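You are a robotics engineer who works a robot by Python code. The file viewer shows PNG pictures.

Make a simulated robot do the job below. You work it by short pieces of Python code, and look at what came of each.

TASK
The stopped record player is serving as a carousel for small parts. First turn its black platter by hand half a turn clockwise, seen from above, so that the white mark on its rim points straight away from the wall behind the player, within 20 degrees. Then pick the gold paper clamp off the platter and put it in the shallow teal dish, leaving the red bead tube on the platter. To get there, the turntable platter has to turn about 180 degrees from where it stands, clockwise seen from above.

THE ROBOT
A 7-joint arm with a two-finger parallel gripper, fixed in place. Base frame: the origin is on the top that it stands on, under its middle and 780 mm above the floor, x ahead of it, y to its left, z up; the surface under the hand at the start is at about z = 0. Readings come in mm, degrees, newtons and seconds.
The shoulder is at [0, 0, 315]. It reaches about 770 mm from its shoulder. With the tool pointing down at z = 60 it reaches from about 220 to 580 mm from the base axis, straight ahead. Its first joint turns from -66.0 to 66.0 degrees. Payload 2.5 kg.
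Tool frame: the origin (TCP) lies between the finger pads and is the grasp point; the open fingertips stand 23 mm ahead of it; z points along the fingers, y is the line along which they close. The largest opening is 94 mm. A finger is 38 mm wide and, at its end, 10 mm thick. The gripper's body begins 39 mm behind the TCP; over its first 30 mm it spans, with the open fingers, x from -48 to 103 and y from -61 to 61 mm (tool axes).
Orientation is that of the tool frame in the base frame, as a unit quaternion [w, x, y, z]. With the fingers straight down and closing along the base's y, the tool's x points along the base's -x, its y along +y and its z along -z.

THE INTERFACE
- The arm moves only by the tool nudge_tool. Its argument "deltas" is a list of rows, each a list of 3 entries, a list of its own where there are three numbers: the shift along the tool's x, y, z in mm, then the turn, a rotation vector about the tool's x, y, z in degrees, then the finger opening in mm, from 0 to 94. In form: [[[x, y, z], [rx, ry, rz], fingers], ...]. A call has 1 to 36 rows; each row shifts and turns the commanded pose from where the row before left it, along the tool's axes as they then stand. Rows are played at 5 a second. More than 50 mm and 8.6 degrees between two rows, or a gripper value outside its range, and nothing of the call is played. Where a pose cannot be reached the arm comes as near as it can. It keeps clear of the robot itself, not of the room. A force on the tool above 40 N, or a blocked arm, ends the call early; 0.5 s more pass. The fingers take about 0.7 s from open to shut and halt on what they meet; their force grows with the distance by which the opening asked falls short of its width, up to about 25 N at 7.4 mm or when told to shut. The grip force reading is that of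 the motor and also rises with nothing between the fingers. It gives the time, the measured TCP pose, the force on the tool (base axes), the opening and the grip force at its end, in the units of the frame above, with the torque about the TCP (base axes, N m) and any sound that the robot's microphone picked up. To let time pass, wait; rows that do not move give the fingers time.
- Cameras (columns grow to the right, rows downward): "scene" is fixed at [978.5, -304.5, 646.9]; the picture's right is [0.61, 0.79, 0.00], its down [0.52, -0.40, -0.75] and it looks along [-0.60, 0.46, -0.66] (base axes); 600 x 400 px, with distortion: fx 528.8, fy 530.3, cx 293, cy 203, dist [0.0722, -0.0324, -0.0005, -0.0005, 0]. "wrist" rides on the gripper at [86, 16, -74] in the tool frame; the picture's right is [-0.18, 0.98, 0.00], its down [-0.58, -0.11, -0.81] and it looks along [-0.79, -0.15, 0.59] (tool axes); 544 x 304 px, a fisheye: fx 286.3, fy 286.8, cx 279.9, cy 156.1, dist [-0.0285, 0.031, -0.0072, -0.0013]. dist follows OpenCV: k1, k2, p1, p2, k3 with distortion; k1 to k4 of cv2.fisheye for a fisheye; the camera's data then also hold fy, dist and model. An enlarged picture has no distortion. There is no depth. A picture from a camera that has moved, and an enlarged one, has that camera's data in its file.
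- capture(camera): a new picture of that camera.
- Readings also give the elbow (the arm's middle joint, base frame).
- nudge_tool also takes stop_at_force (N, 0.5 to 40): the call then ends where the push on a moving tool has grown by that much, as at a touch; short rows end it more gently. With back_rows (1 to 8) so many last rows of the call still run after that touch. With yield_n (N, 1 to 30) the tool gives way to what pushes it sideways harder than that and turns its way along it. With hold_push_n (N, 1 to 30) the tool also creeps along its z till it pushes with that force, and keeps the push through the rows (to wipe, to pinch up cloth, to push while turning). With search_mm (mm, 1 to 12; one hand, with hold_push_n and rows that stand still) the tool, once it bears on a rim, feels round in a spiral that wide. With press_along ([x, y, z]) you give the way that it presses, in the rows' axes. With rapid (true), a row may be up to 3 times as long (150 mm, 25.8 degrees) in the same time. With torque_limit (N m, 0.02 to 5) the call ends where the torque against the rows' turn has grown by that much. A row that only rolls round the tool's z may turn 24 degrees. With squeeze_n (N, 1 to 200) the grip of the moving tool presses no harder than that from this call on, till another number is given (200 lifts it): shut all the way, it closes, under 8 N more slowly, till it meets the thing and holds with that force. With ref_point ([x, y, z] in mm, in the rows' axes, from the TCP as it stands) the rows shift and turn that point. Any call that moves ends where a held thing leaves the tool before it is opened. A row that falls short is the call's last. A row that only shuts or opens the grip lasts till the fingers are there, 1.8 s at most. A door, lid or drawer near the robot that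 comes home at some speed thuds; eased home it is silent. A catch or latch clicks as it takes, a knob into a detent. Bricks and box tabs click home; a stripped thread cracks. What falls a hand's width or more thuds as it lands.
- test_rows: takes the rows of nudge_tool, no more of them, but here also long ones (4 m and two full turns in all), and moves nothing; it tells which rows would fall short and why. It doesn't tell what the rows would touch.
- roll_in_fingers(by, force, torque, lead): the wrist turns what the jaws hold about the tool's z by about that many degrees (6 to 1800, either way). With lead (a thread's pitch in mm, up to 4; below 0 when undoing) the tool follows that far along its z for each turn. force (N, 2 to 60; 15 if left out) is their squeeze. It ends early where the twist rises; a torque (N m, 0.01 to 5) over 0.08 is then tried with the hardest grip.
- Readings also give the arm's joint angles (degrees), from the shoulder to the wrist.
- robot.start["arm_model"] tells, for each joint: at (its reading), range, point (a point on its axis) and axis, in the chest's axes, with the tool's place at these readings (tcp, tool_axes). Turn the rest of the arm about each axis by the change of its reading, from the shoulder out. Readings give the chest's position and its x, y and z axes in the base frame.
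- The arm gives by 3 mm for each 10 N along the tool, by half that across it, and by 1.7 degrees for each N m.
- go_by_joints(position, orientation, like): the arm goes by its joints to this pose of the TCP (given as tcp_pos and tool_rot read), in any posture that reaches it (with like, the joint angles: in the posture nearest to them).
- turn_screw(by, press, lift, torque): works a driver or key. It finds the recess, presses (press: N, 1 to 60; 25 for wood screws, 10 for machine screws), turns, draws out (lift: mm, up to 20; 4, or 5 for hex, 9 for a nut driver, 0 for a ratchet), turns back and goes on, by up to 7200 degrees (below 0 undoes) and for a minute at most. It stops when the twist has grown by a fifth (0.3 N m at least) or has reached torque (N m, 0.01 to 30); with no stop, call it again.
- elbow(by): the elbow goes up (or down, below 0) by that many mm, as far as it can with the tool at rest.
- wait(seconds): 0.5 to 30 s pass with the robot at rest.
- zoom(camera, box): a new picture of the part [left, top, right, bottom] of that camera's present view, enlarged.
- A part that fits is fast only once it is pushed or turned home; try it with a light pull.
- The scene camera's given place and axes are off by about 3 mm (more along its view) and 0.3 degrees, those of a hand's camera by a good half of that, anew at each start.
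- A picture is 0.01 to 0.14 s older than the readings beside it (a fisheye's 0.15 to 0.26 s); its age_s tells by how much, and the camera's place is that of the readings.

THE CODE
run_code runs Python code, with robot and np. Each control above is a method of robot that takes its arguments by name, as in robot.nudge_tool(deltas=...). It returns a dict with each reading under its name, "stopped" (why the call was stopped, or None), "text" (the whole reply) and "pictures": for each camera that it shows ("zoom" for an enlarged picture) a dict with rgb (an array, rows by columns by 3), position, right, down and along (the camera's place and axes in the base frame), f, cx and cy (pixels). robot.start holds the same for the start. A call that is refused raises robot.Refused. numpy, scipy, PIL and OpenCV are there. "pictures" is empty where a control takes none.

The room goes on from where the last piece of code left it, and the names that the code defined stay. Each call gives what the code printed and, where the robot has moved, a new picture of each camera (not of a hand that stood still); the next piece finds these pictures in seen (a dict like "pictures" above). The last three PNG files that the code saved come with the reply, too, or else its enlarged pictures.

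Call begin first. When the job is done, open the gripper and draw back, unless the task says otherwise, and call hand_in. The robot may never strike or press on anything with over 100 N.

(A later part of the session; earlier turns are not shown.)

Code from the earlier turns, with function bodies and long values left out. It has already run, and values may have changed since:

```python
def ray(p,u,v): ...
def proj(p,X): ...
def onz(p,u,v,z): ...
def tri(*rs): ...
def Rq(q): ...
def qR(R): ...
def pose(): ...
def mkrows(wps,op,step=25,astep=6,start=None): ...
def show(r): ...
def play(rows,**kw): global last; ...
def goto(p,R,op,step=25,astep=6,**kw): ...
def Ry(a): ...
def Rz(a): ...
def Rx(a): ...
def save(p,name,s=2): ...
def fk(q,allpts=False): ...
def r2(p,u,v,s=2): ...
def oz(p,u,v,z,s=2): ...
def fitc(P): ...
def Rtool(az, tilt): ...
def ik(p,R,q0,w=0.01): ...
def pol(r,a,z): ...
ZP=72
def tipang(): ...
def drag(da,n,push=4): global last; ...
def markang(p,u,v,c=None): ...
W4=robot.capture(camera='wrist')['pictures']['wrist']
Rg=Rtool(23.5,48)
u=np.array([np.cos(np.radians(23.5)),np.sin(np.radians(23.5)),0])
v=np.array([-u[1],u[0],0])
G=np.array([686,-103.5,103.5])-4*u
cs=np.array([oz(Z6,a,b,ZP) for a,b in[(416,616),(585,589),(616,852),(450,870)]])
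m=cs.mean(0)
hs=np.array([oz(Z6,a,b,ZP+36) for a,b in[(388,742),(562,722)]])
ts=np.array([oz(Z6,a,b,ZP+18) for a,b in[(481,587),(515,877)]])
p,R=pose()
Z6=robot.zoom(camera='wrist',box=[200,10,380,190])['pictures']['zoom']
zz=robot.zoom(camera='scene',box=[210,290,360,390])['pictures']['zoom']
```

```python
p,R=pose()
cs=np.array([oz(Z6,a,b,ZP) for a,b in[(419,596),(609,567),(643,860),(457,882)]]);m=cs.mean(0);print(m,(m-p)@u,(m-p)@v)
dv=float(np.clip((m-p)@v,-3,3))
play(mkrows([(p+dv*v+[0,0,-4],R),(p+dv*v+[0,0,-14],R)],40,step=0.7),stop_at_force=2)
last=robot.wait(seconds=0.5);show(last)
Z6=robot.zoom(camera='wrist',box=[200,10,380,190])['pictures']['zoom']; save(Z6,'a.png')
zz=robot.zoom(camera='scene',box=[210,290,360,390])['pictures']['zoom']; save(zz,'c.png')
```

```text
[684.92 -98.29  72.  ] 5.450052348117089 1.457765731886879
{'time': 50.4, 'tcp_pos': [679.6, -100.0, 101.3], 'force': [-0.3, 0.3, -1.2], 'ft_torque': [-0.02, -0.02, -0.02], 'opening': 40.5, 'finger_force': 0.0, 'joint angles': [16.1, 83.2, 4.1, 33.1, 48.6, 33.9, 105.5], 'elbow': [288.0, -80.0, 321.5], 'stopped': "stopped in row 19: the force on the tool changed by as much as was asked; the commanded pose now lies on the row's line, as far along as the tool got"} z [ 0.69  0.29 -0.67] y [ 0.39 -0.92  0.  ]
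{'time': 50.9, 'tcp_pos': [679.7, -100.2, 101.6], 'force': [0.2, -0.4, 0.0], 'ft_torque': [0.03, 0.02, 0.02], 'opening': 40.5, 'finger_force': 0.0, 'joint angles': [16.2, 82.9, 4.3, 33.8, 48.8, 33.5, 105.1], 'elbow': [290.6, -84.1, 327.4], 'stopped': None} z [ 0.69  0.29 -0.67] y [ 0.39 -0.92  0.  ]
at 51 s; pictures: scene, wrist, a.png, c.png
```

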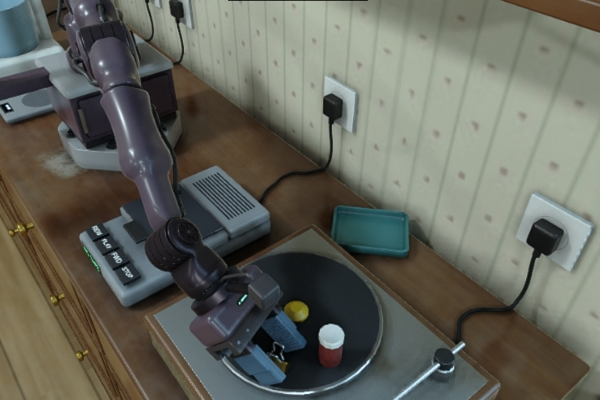

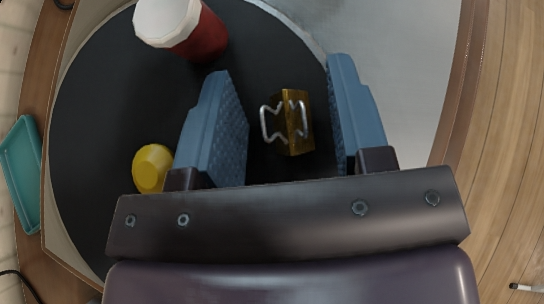

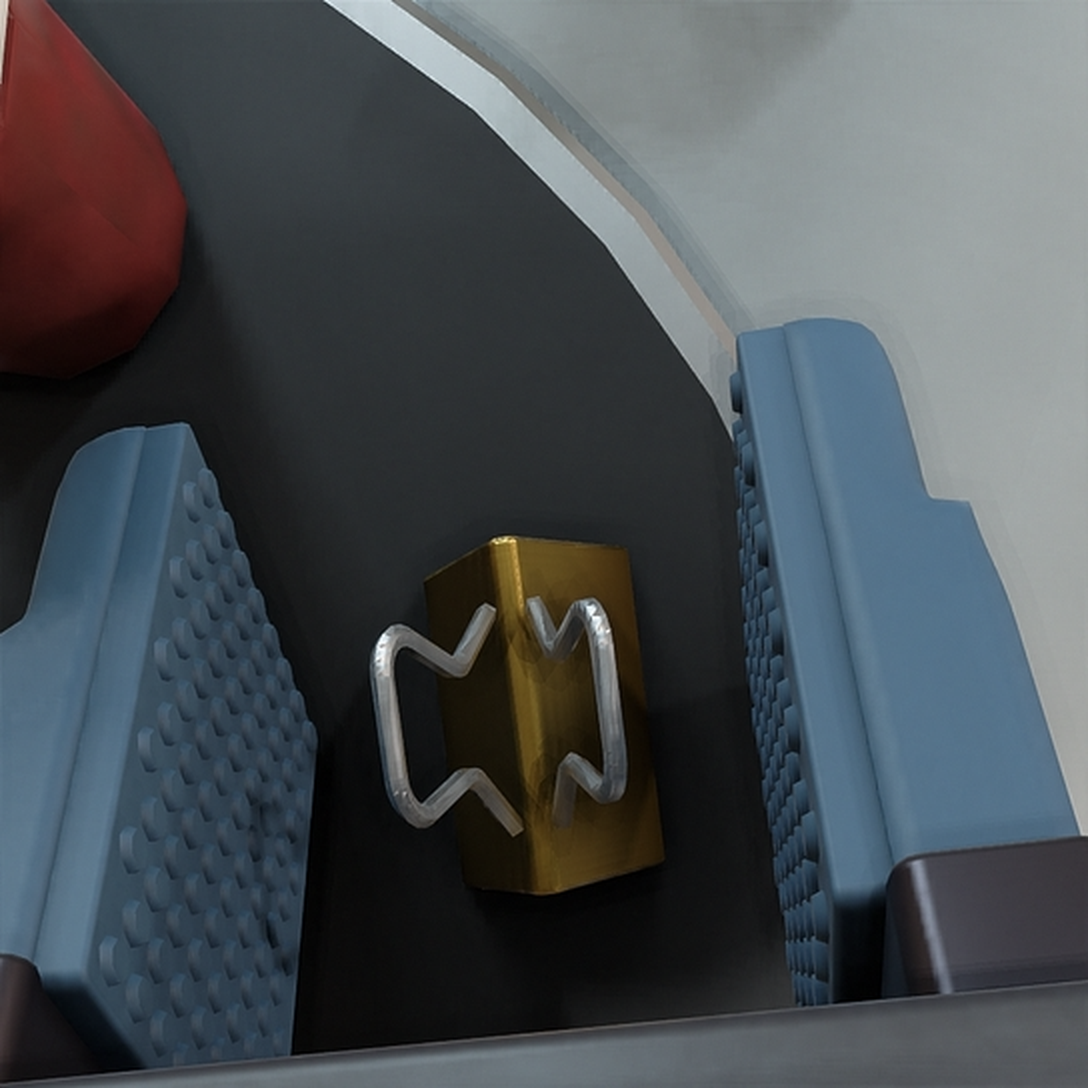

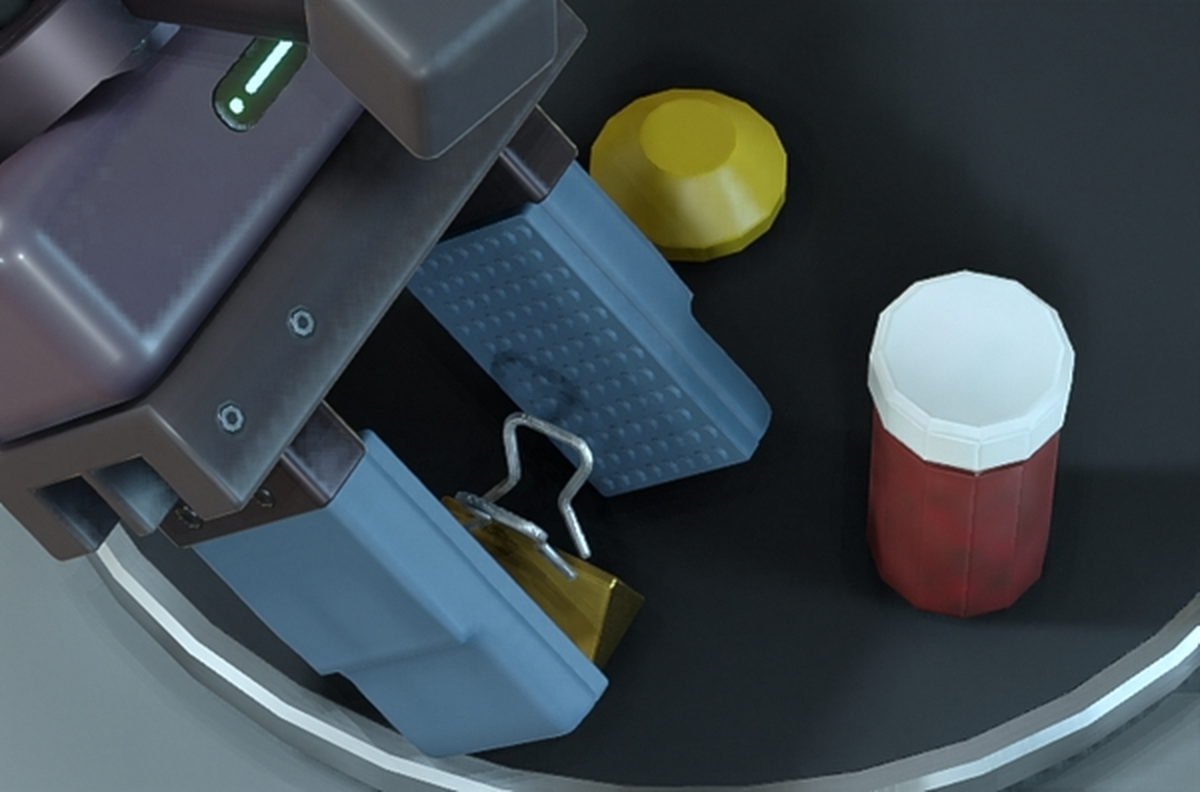

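```python
p,R=pose()
play(mkrows([(p+[0,0,0.8],R)],40)+[[[0,0,0],[0,0,0],o] for o in (34,28,24)])
play([[[0,0,0],[0,0,0],0]]+[[[0,0,0],[0,0,0],0]]*3,squeeze_n=7)
Z6=robot.zoom(camera='wrist',box=[200,10,380,190])['pictures']['zoom']; save(Z6,'a.png')
zz=robot.zoom(camera='scene',box=[210,290,360,390])['pictures']['zoom']; save(zz,'c.png')
```

```text
{'time': 51.9, 'tcp_pos': [680.3, -98.9, 102.5], 'force': [-0.2, -0.2, 0.4], 'ft_torque': [0.01, -0.02, 0.0], 'opening': 23.5, 'finger_force': 0.1, 'joint angles': [16.2, 82.7, 4.3, 33.9, 48.7, 33.6, 105.2], 'elbow': [290.6, -83.8, 325.0], 'stopped': None} z [ 0.69  0.29 -0.67] y [ 0.39 -0.92  0.  ]
{'time': 53.3, 'tcp_pos': [680.3, -98.9, 102.5], 'force': [-0.3, -0.3, -0.1], 'ft_torque': [0.0, -0.01, -0.02], 'opening': 18.7, 'finger_force': 7.3, 'joint angles': [16.2, 82.7, 4.3, 33.9, 48.7, 33.6, 105.2], 'elbow': [290.6, -83.8, 325.0], 'stopped': None} z [ 0.69  0.29 -0.67] y [ 0.39 -0.92  0.  ]
at 53 s; pictures: scene, wrist, a.png, c.png
```

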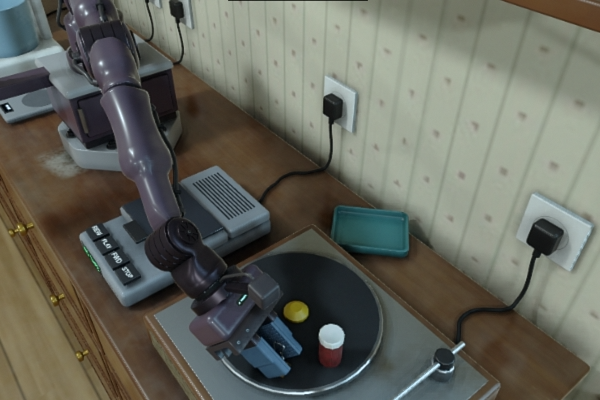

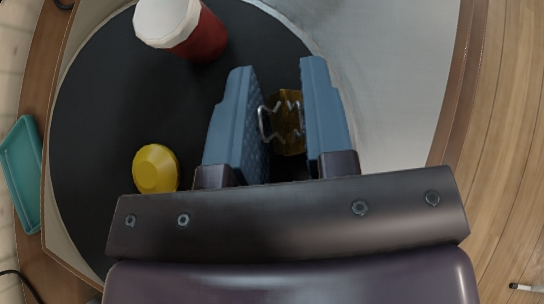

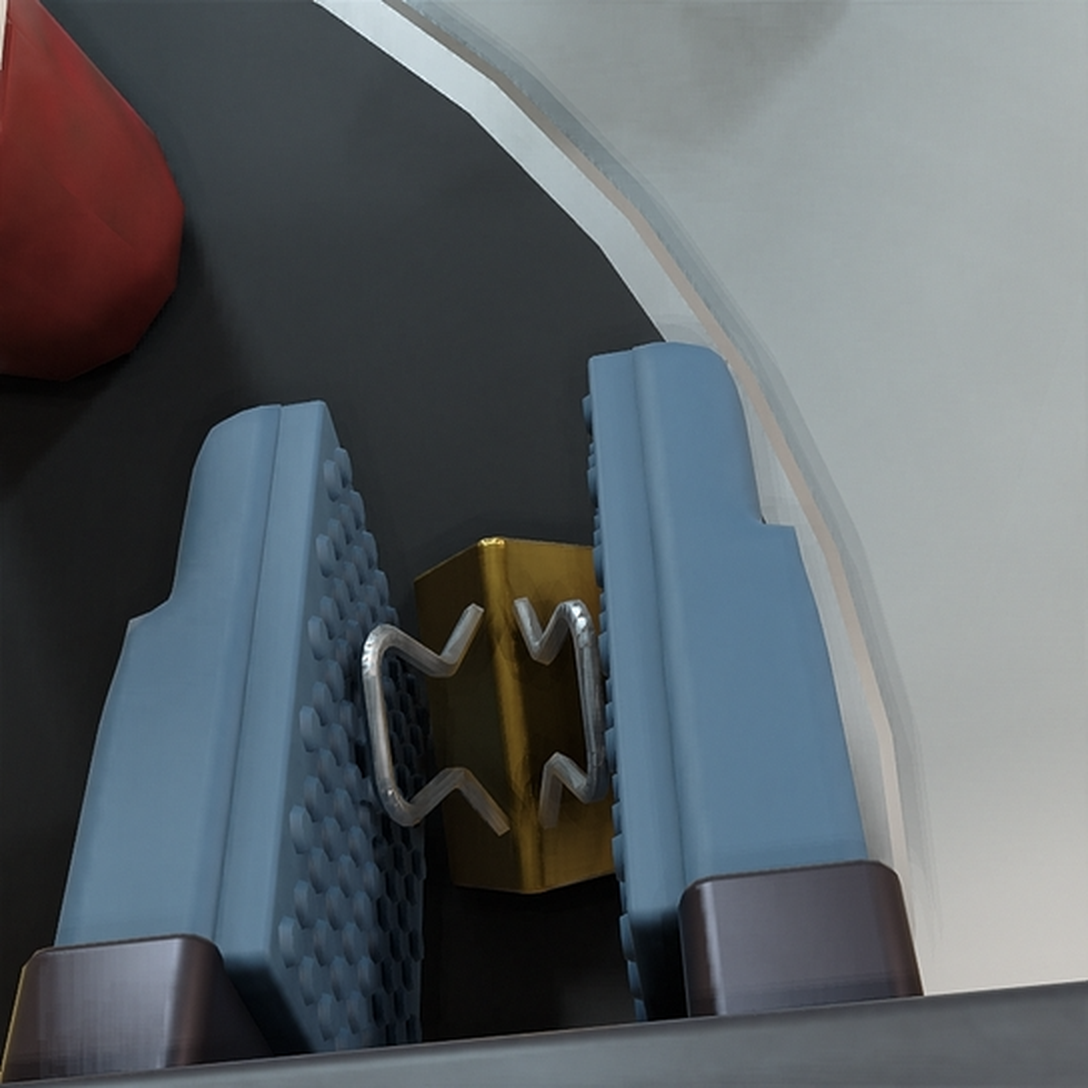

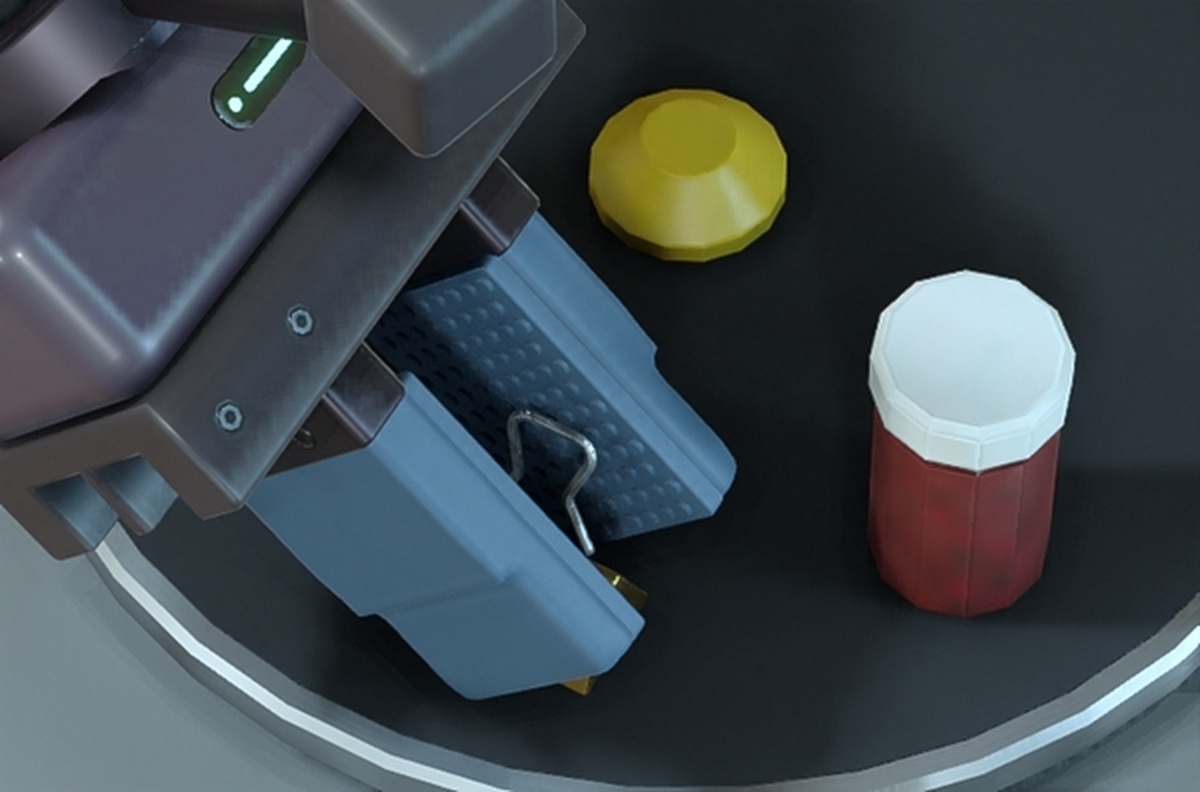

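```python
p,R=pose(); Pg=p.copy()
play(mkrows([(p+[0,0,8],R)],0,step=2)+mkrows([(p+[0,0,25]-5*u,R)],0,step=5,start=(p+[0,0,8],R)))
last=robot.wait(seconds=0.5)
Z6=robot.zoom(camera='wrist',box=[200,10,380,190])['pictures']['zoom']; save(Z6,'a.png')
zz=robot.zoom(camera='scene',box=[210,290,360,390])['pictures']['zoom']; save(zz,'c.png')
```

```text
{'time': 55.2, 'tcp_pos': [675.6, -102.3, 128.0], 'force': [-0.1, 0.0, 0.0], 'ft_torque': [0.02, 0.01, -0.03], 'opening': 18.7, 'finger_force': 7.1, 'joint angles': [16.8, 77.1, 4.9, 40.3, 49.1, 32.9, 104.2], 'elbow': [287.3, -86.4, 354.0], 'stopped': None} z [ 0.69  0.29 -0.67] y [ 0.39 -0.92  0.  ]
at 56 s; pictures: scene, wrist, a.png, c.png
```

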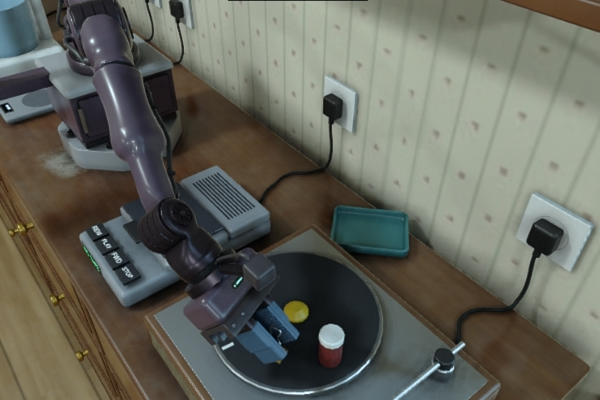

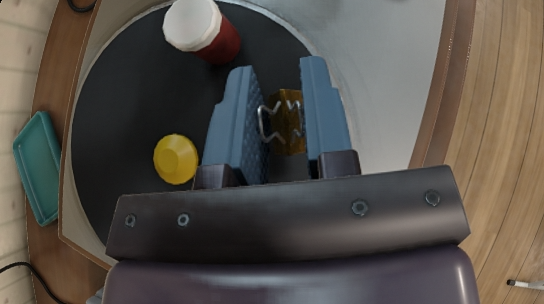

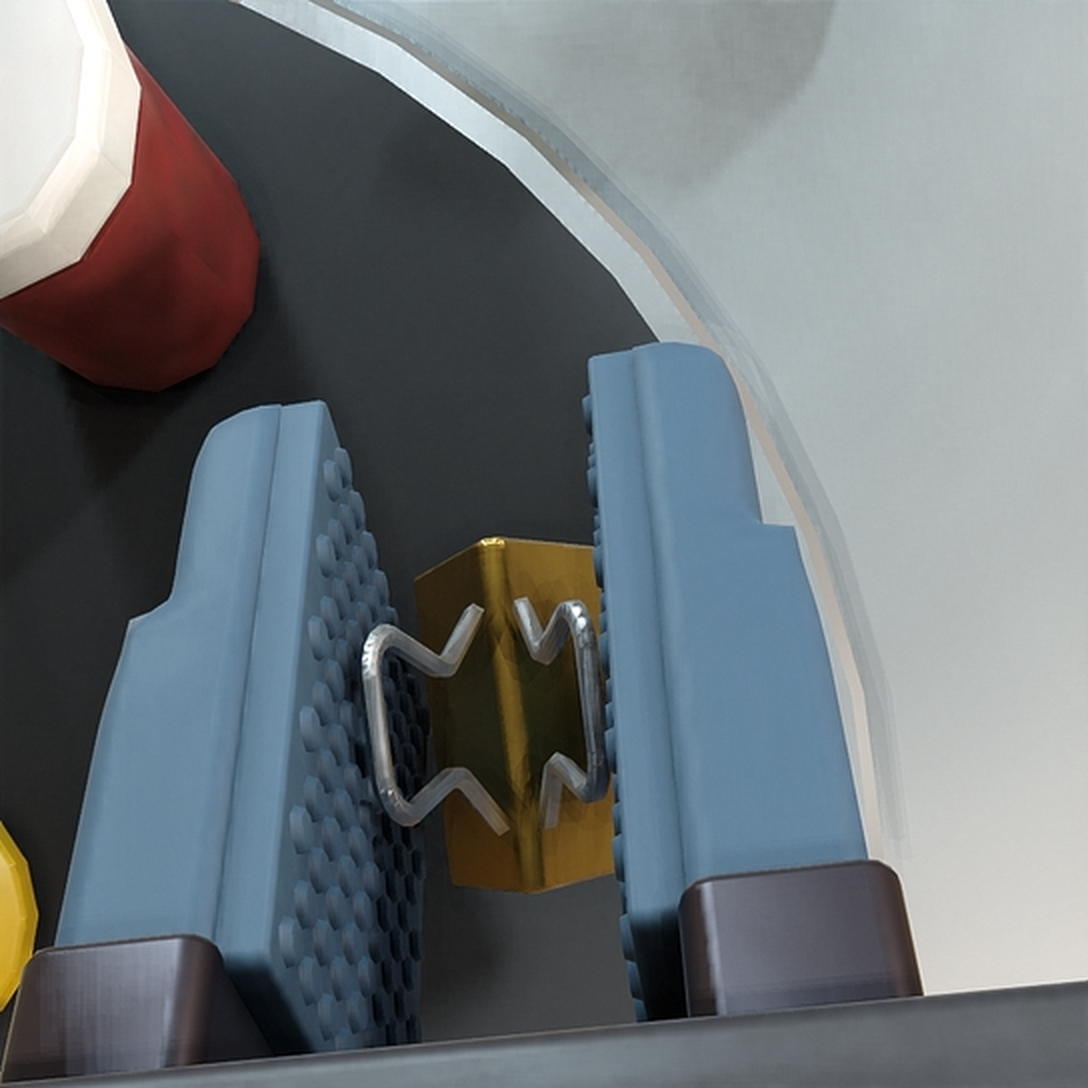

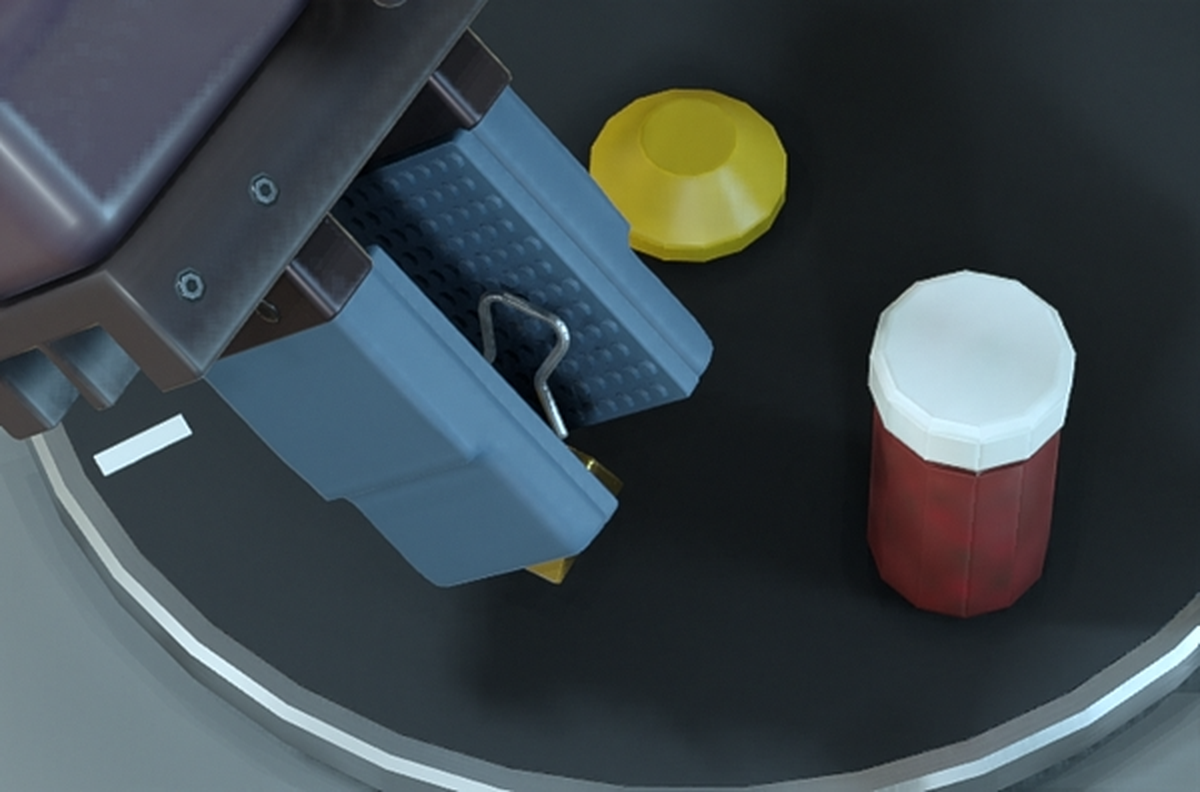

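```python
p,R=pose()
Rd=Rtool(12,45); ud=np.array([np.cos(np.radians(12)),np.sin(np.radians(12)),0])
D=np.array([539,207,0])-4*ud
wps=[(np.array([655,-110,185]),R),(np.array([570,60,185]),Rtool(18,46)),(D+[0,0,150],Rd)]
print(robot.test_rows(deltas=mkrows(wps+[(D+[0,0,32],Rd)],0,step=50))['text'])
play(mkrows(wps[:2],0,step=12))
```

```text
every row is in reach
{'time': 60.6, 'tcp_pos': [568.3, 61.9, 185.6], 'force': [-0.6, -0.7, 0.7], 'ft_torque': [-0.01, -0.01, 0.02], 'opening': 18.7, 'finger_force': 7.2, 'joint angles': [17.0, 48.5, 28.0, 93.1, 60.7, -4.1, 93.8], 'elbow': [235.1, -60.4, 497.0], 'stopped': None} z [ 0.68  0.23 -0.69] y [ 0.32 -0.95  0.  ]
at 61 s; pictures: scene, wrist
```

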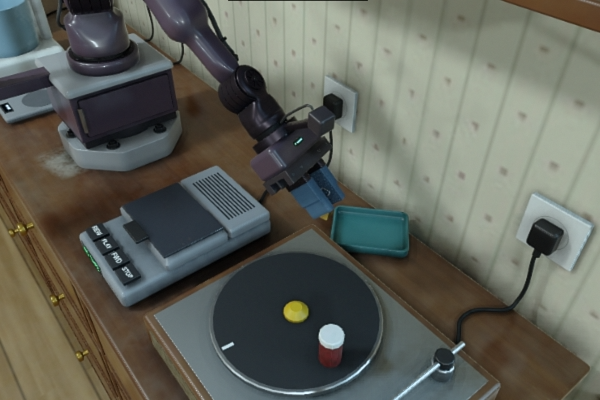

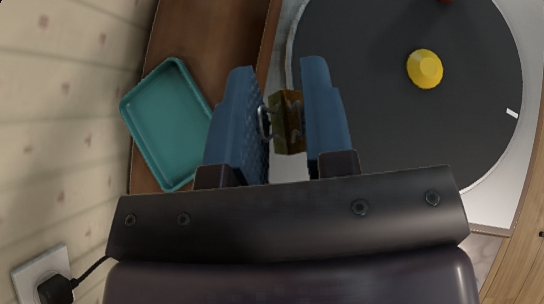

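```python
Z6=robot.zoom(camera='wrist',box=[200,10,380,190])['pictures']['zoom']; save(Z6,'a.png')
goto(D+[0,0,140],Rd,0,step=10)
last=robot.wait(seconds=0.5)
W7=robot.capture(camera='wrist')['pictures']['wrist']; save(W7,'b.png')
zz=robot.zoom(camera='scene',box=[260,90,460,280])['pictures']['zoom']; save(zz,'c.png')
```

```text
{'time': 64.2, 'tcp_pos': [535.8, 205.8, 138.1], 'force': [-0.3, -1.7, 0.1], 'ft_torque': [-0.02, 0.0, 0.01], 'opening': 18.6, 'finger_force': 7.3, 'joint angles': [1.5, 57.9, 35.9, 91.4, 63.2, -29.5, 102.7], 'elbow': [263.9, 8.4, 455.3], 'stopped': None} z [ 0.69  0.14 -0.71] y [ 0.2  -0.98  0.01]
at 65 s; pictures: scene, wrist, a.png, b.png, c.png
```

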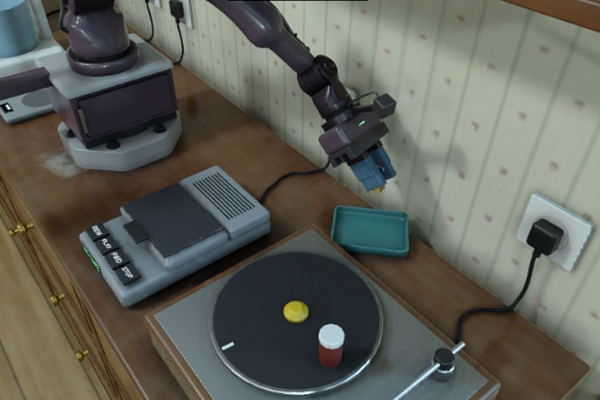

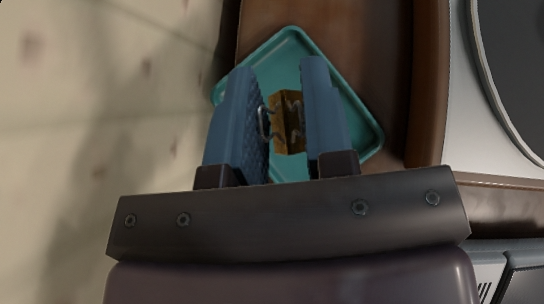

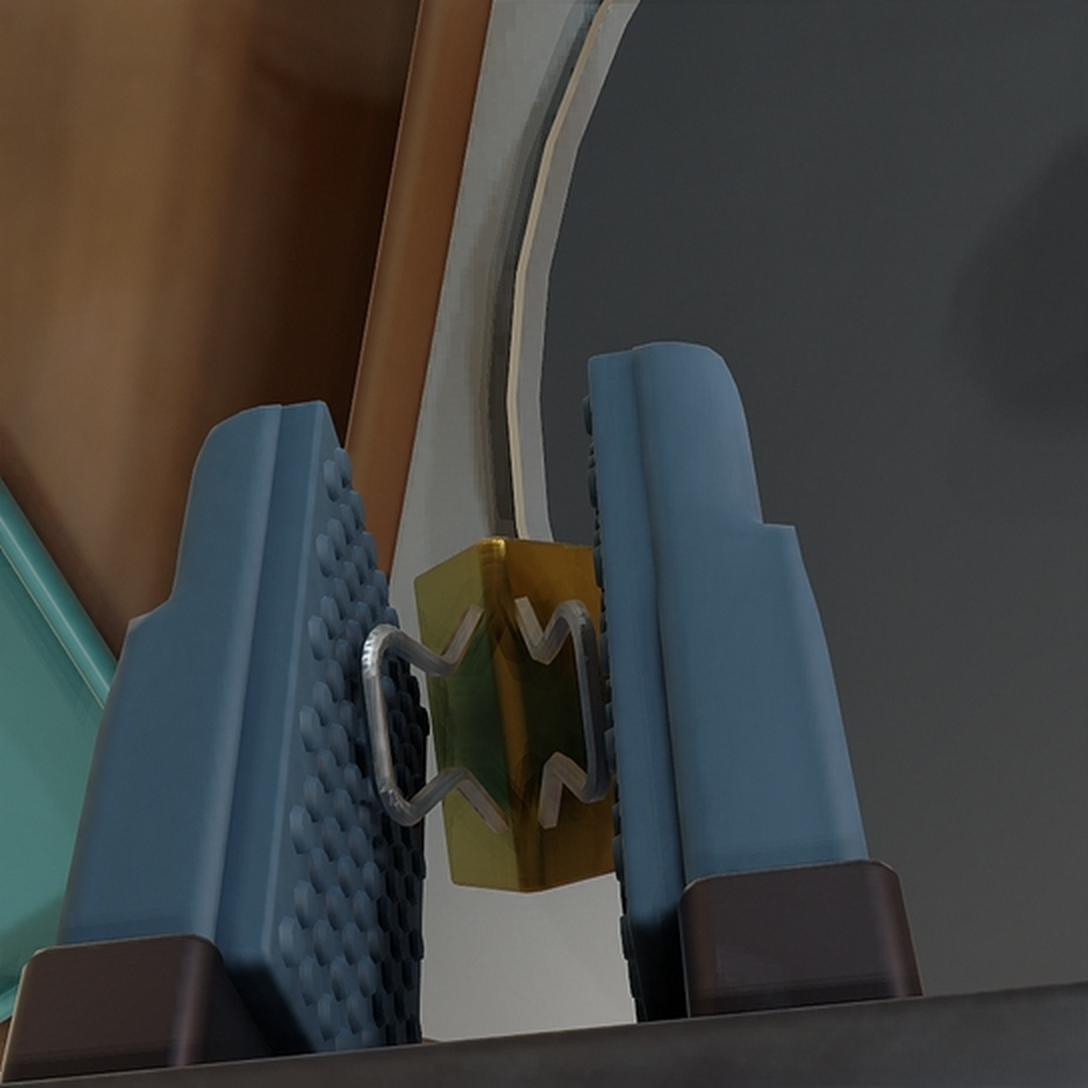

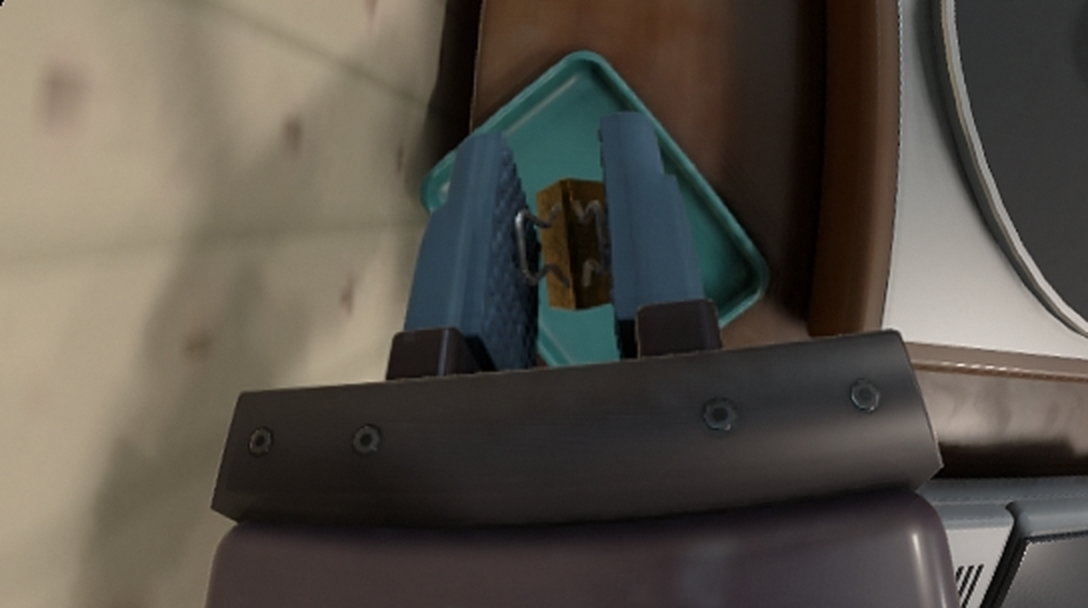

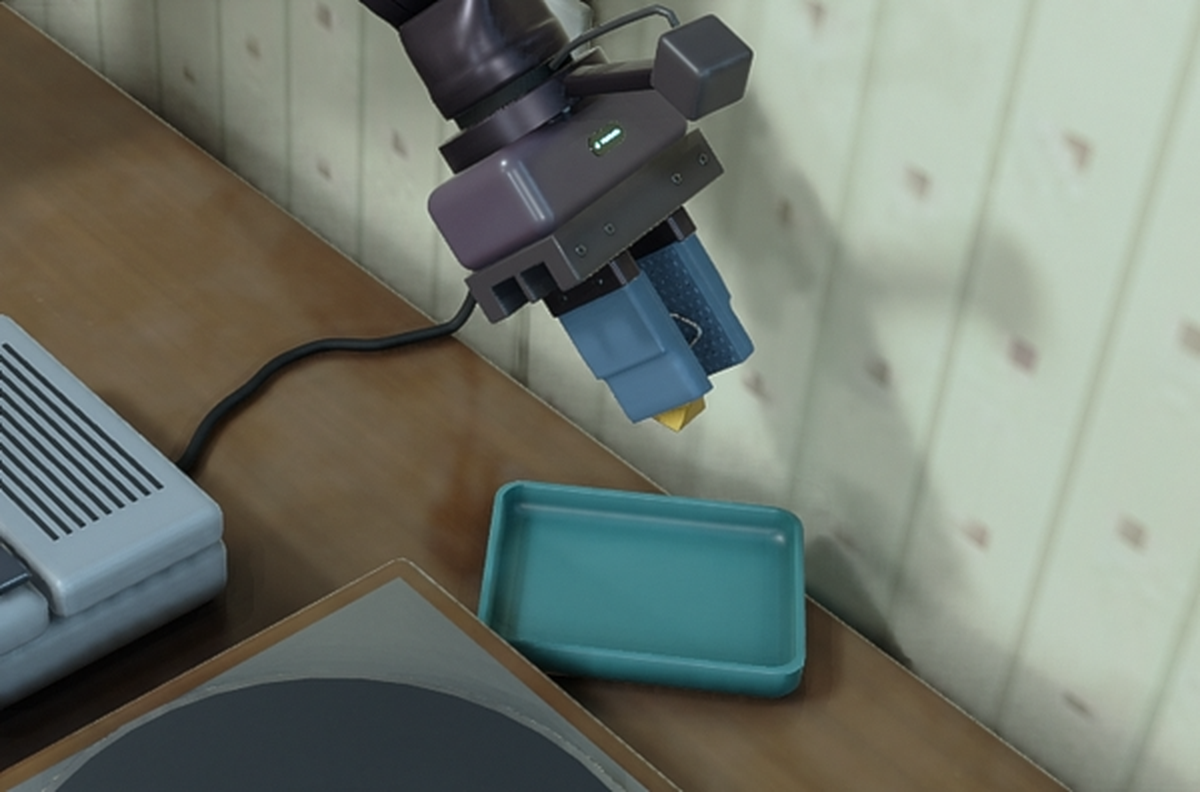

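```python
print(tri(r2(W7,584,50),r2(W4,303,152),r2(zz,800,672)),tri(r2(W7,770,275),r2(W4,425,318)),tri(r2(W7,420,190),r2(W4,213,238),r2(zz,800,517)))
dc=np.array([oz(W7,a,b,16) for a,b in[(420,190),(584,50),(770,275)]]);print(dc,(dc[0]+dc[2])/2)
print('plinth',oz(W7,883,200,58),oz(W7,826,200,0),oz(W7,810,320,0))
goto(D+[0,0,60],Rd,0,step=5,stop_at_force=4)
last=robot.wait(seconds=0.5)
W7=robot.capture(camera='wrist')['pictures']['wrist']; save(W7,'b.png')
zz=robot.zoom(camera='scene',box=[260,90,460,280])['pictures']['zoom']; save(zz,'c.png')
```

```text
(array([616.2 , 214.25,  16.45]), [2.1, 2.4, 3.6]) (array([529.09, 131.21,  18.78]), [0.6, 0.6]) (array([552.54, 281.84,  17.57]), [1.2, 2.3, 3.4])
[[553.27 283.49  16.  ]
 [617.29 216.26  16.  ]
 [529.28 130.95  16.  ]] [541.28 207.22  16.  ]
plinth [563.96 100.98  58.  ] [564.83 103.28   0.  ] [509.58 104.68   0.  ]
{'time': 68.4, 'tcp_pos': [536.3, 207.4, 59.8], 'force': [-0.7, -0.2, -0.8], 'ft_torque': [0.03, -0.03, -0.01], 'opening': 18.6, 'finger_force': 7.5, 'joint angles': [1.5, 70.9, 36.1, 86.6, 46.1, -32.5, 113.3], 'elbow': [289.4, 11.4, 390.3], 'stopped': None} z [ 0.69  0.15 -0.7 ] y [ 0.21 -0.98 -0.  ]
at 69 s; pictures: scene, wrist, b.png, c.png
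```

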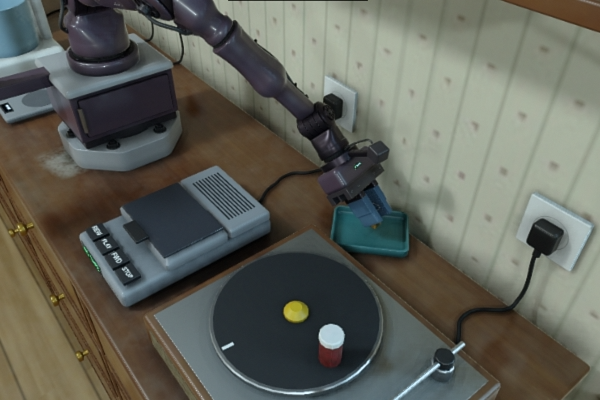

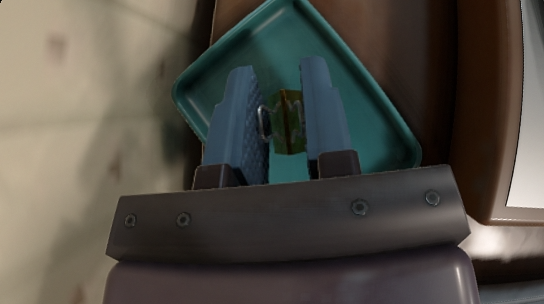

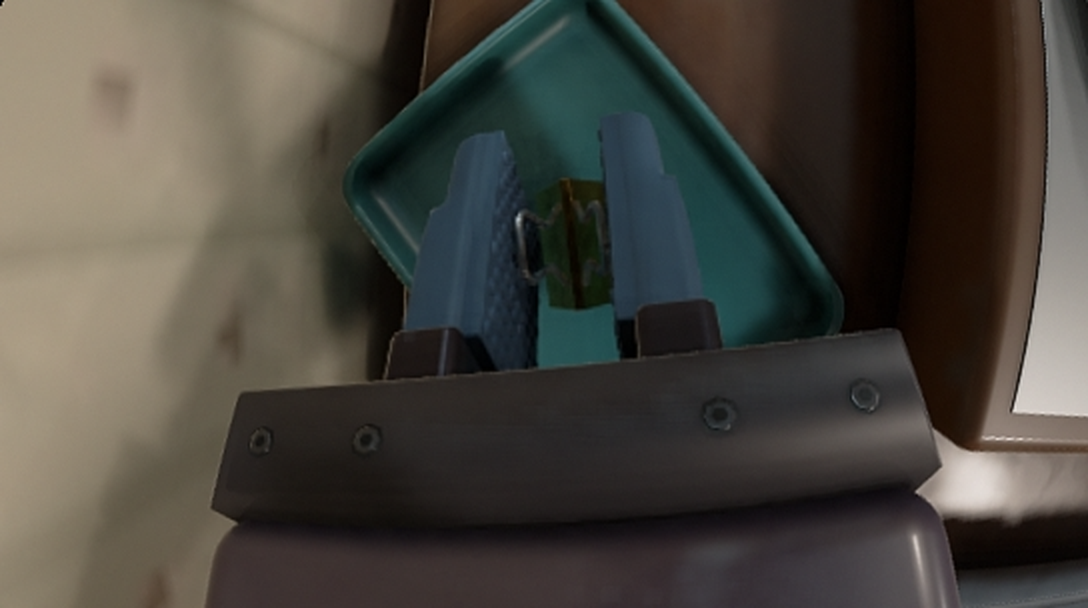

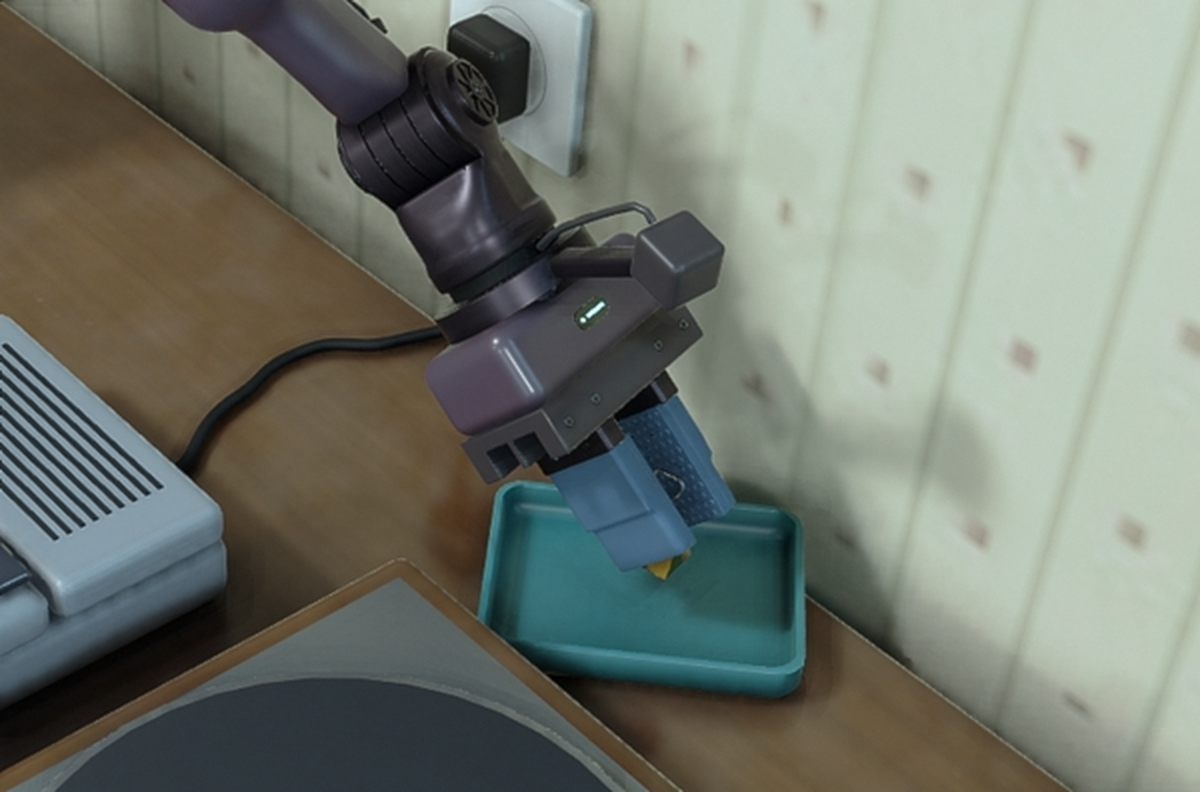

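```python
p,R=pose()
play(mkrows([(p+[0,0,-18],R)],0,step=3),stop_at_force=3)
p,R=pose()
if not last['stopped']:
    play(mkrows([(p+[0,0,-14],R)],0,step=0.6),stop_at_force=2)
last=robot.wait(seconds=0.5);show(last)
Z6=robot.zoom(camera='wrist',box=[200,10,380,190])['pictures']['zoom']; save(Z6,'a.png')
zz=robot.zoom(camera='scene',box=[300,160,430,270])['pictures']['zoom']; save(zz,'c.png')
```

```text
{'time': 70.5, 'tcp_pos': [536.5, 208.0, 41.4], 'force': [0.0, 0.1, -0.3], 'ft_torque': [0.02, 0.01, 0.01], 'opening': 18.6, 'finger_force': 7.1, 'joint angles': [1.3, 73.9, 36.1, 84.9, 43.4, -32.9, 114.5], 'elbow': [296.2, 4.4, 379.0], 'stopped': None} z [ 0.69  0.15 -0.7 ] y [ 0.21 -0.98 -0.  ]
{'time': 73.8, 'tcp_pos': [535.8, 207.3, 35.4], 'force': [0.3, -0.4, 0.8], 'ft_torque': [0.0, 0.02, 0.01], 'opening': 18.6, 'finger_force': 7.1, 'joint angles': [1.2, 75.0, 36.0, 84.2, 42.5, -33.1, 114.9], 'elbow': [295.7, 11.2, 370.6], 'stopped': "stopped in row 14: the force on the tool changed by as much as was asked; the commanded pose now lies on the row's line, as far along as the tool got"} z [ 0.69  0.15 -0.7 ] y [ 0.21 -0.98 -0.  ]
{'time': 74.3, 'tcp_pos': [535.8, 207.4, 35.4], 'force': [-0.1, -0.2, -0.2], 'ft_torque': [0.01, 0.01, -0.02], 'opening': 18.6, 'finger_force': 7.6, 'joint angles': [1.2, 75.0, 36.0, 84.2, 42.5, -33.1, 114.9], 'elbow': [295.7, 11.2, 370.6], 'stopped': None} z [ 0.69  0.15 -0.7 ] y [ 0.21 -0.98 -0.  ]
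at 74 s; pictures: scene, wrist, a.png, c.png
```

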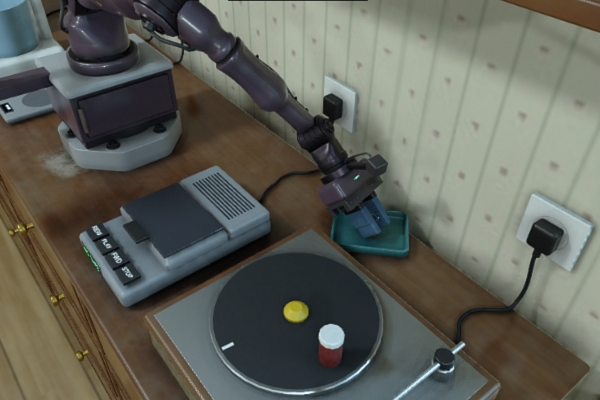

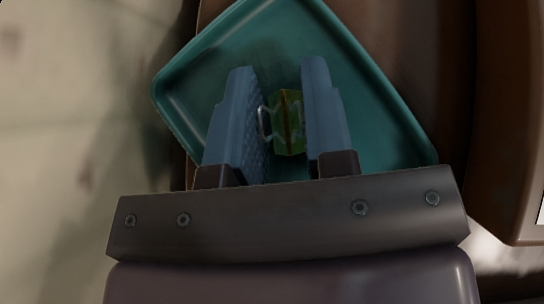

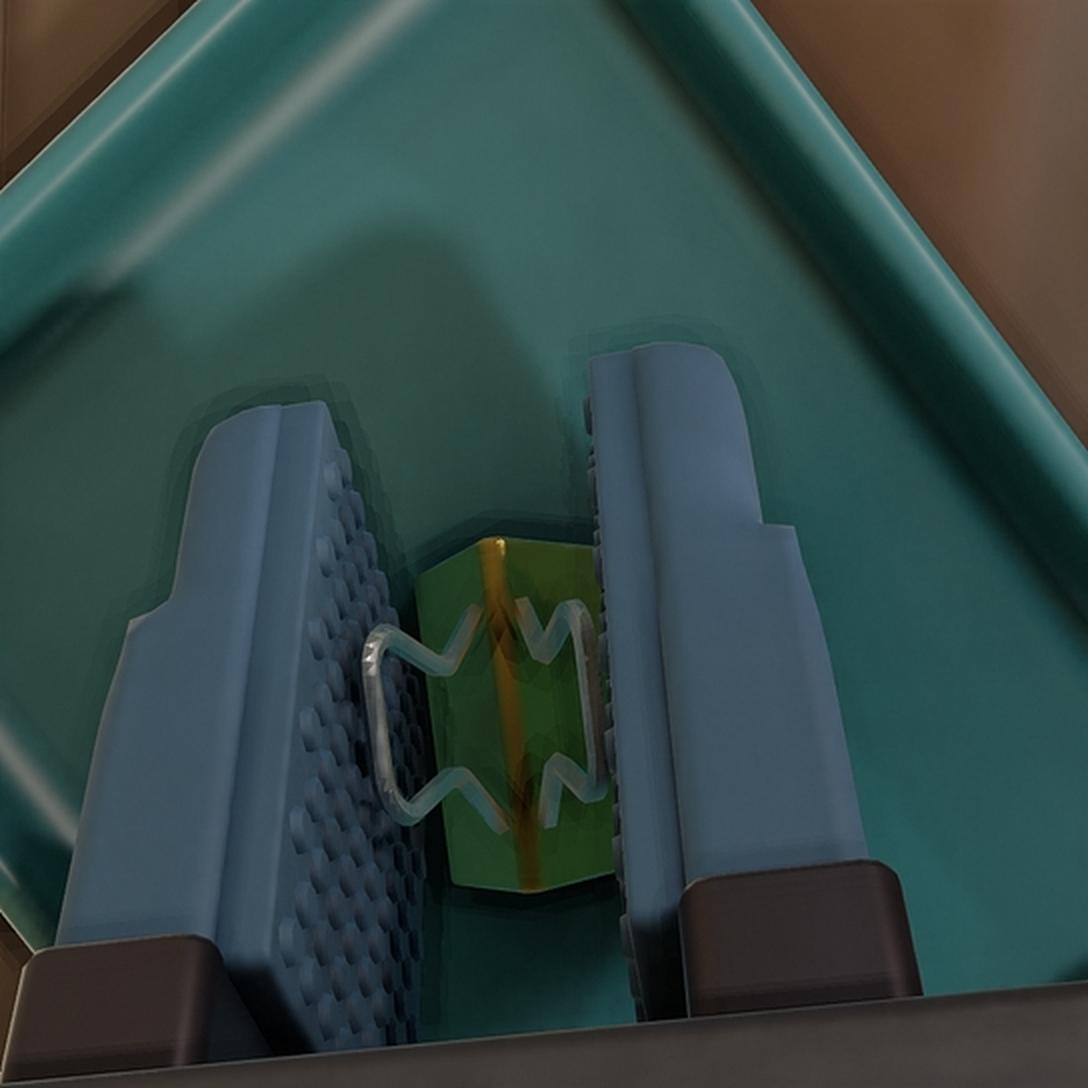

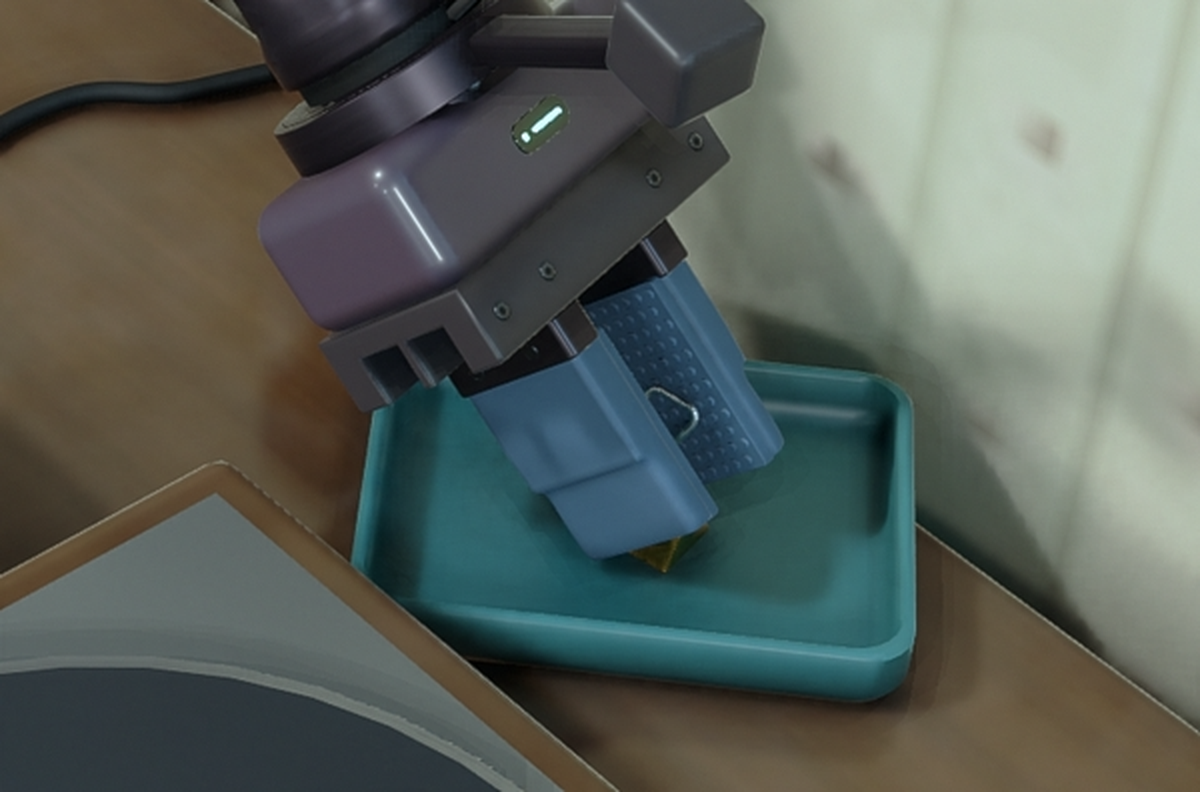

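```python
play([[[0,0,0],[0,0,0],o] for o in (23,28,34,40,40)])
p,R=pose()
play(mkrows([(p+[0,0,12],R)],40,step=3)+mkrows([(p+[0,0,110],R)],40,step=10,start=(p+[0,0,12],R)))
last=robot.wait(seconds=0.5)
zz=robot.zoom(camera='scene',box=[300,160,430,270])['pictures']['zoom']; save(zz,'c.png')
```

```text
{'time': 75.6, 'tcp_pos': [535.7, 207.5, 35.3], 'force': [0.2, -0.3, 1.1], 'ft_torque': [0.01, -0.01, -0.04], 'opening': 39.6, 'finger_force': 0.1, 'joint angles': [1.2, 75.0, 36.0, 84.2, 42.5, -33.1, 114.9], 'elbow': [295.7, 11.2, 370.6], 'stopped': None} z [ 0.69  0.15 -0.7 ] y [ 0.21 -0.98 -0.  ]
{'time': 78.8, 'tcp_pos': [536.2, 208.0, 143.3], 'force': [0.4, 0.1, 1.1], 'ft_torque': [0.01, 0.02, -0.02], 'opening': 39.6, 'finger_force': 0.0, 'joint angles': [1.9, 57.3, 36.3, 91.7, 62.4, -28.9, 103.4], 'elbow': [266.5, 6.9, 459.6], 'stopped': None} z [ 0.69  0.15 -0.7 ] y [ 0.21 -0.98 -0.  ]
at 79 s; pictures: scene, wrist, c.png
```

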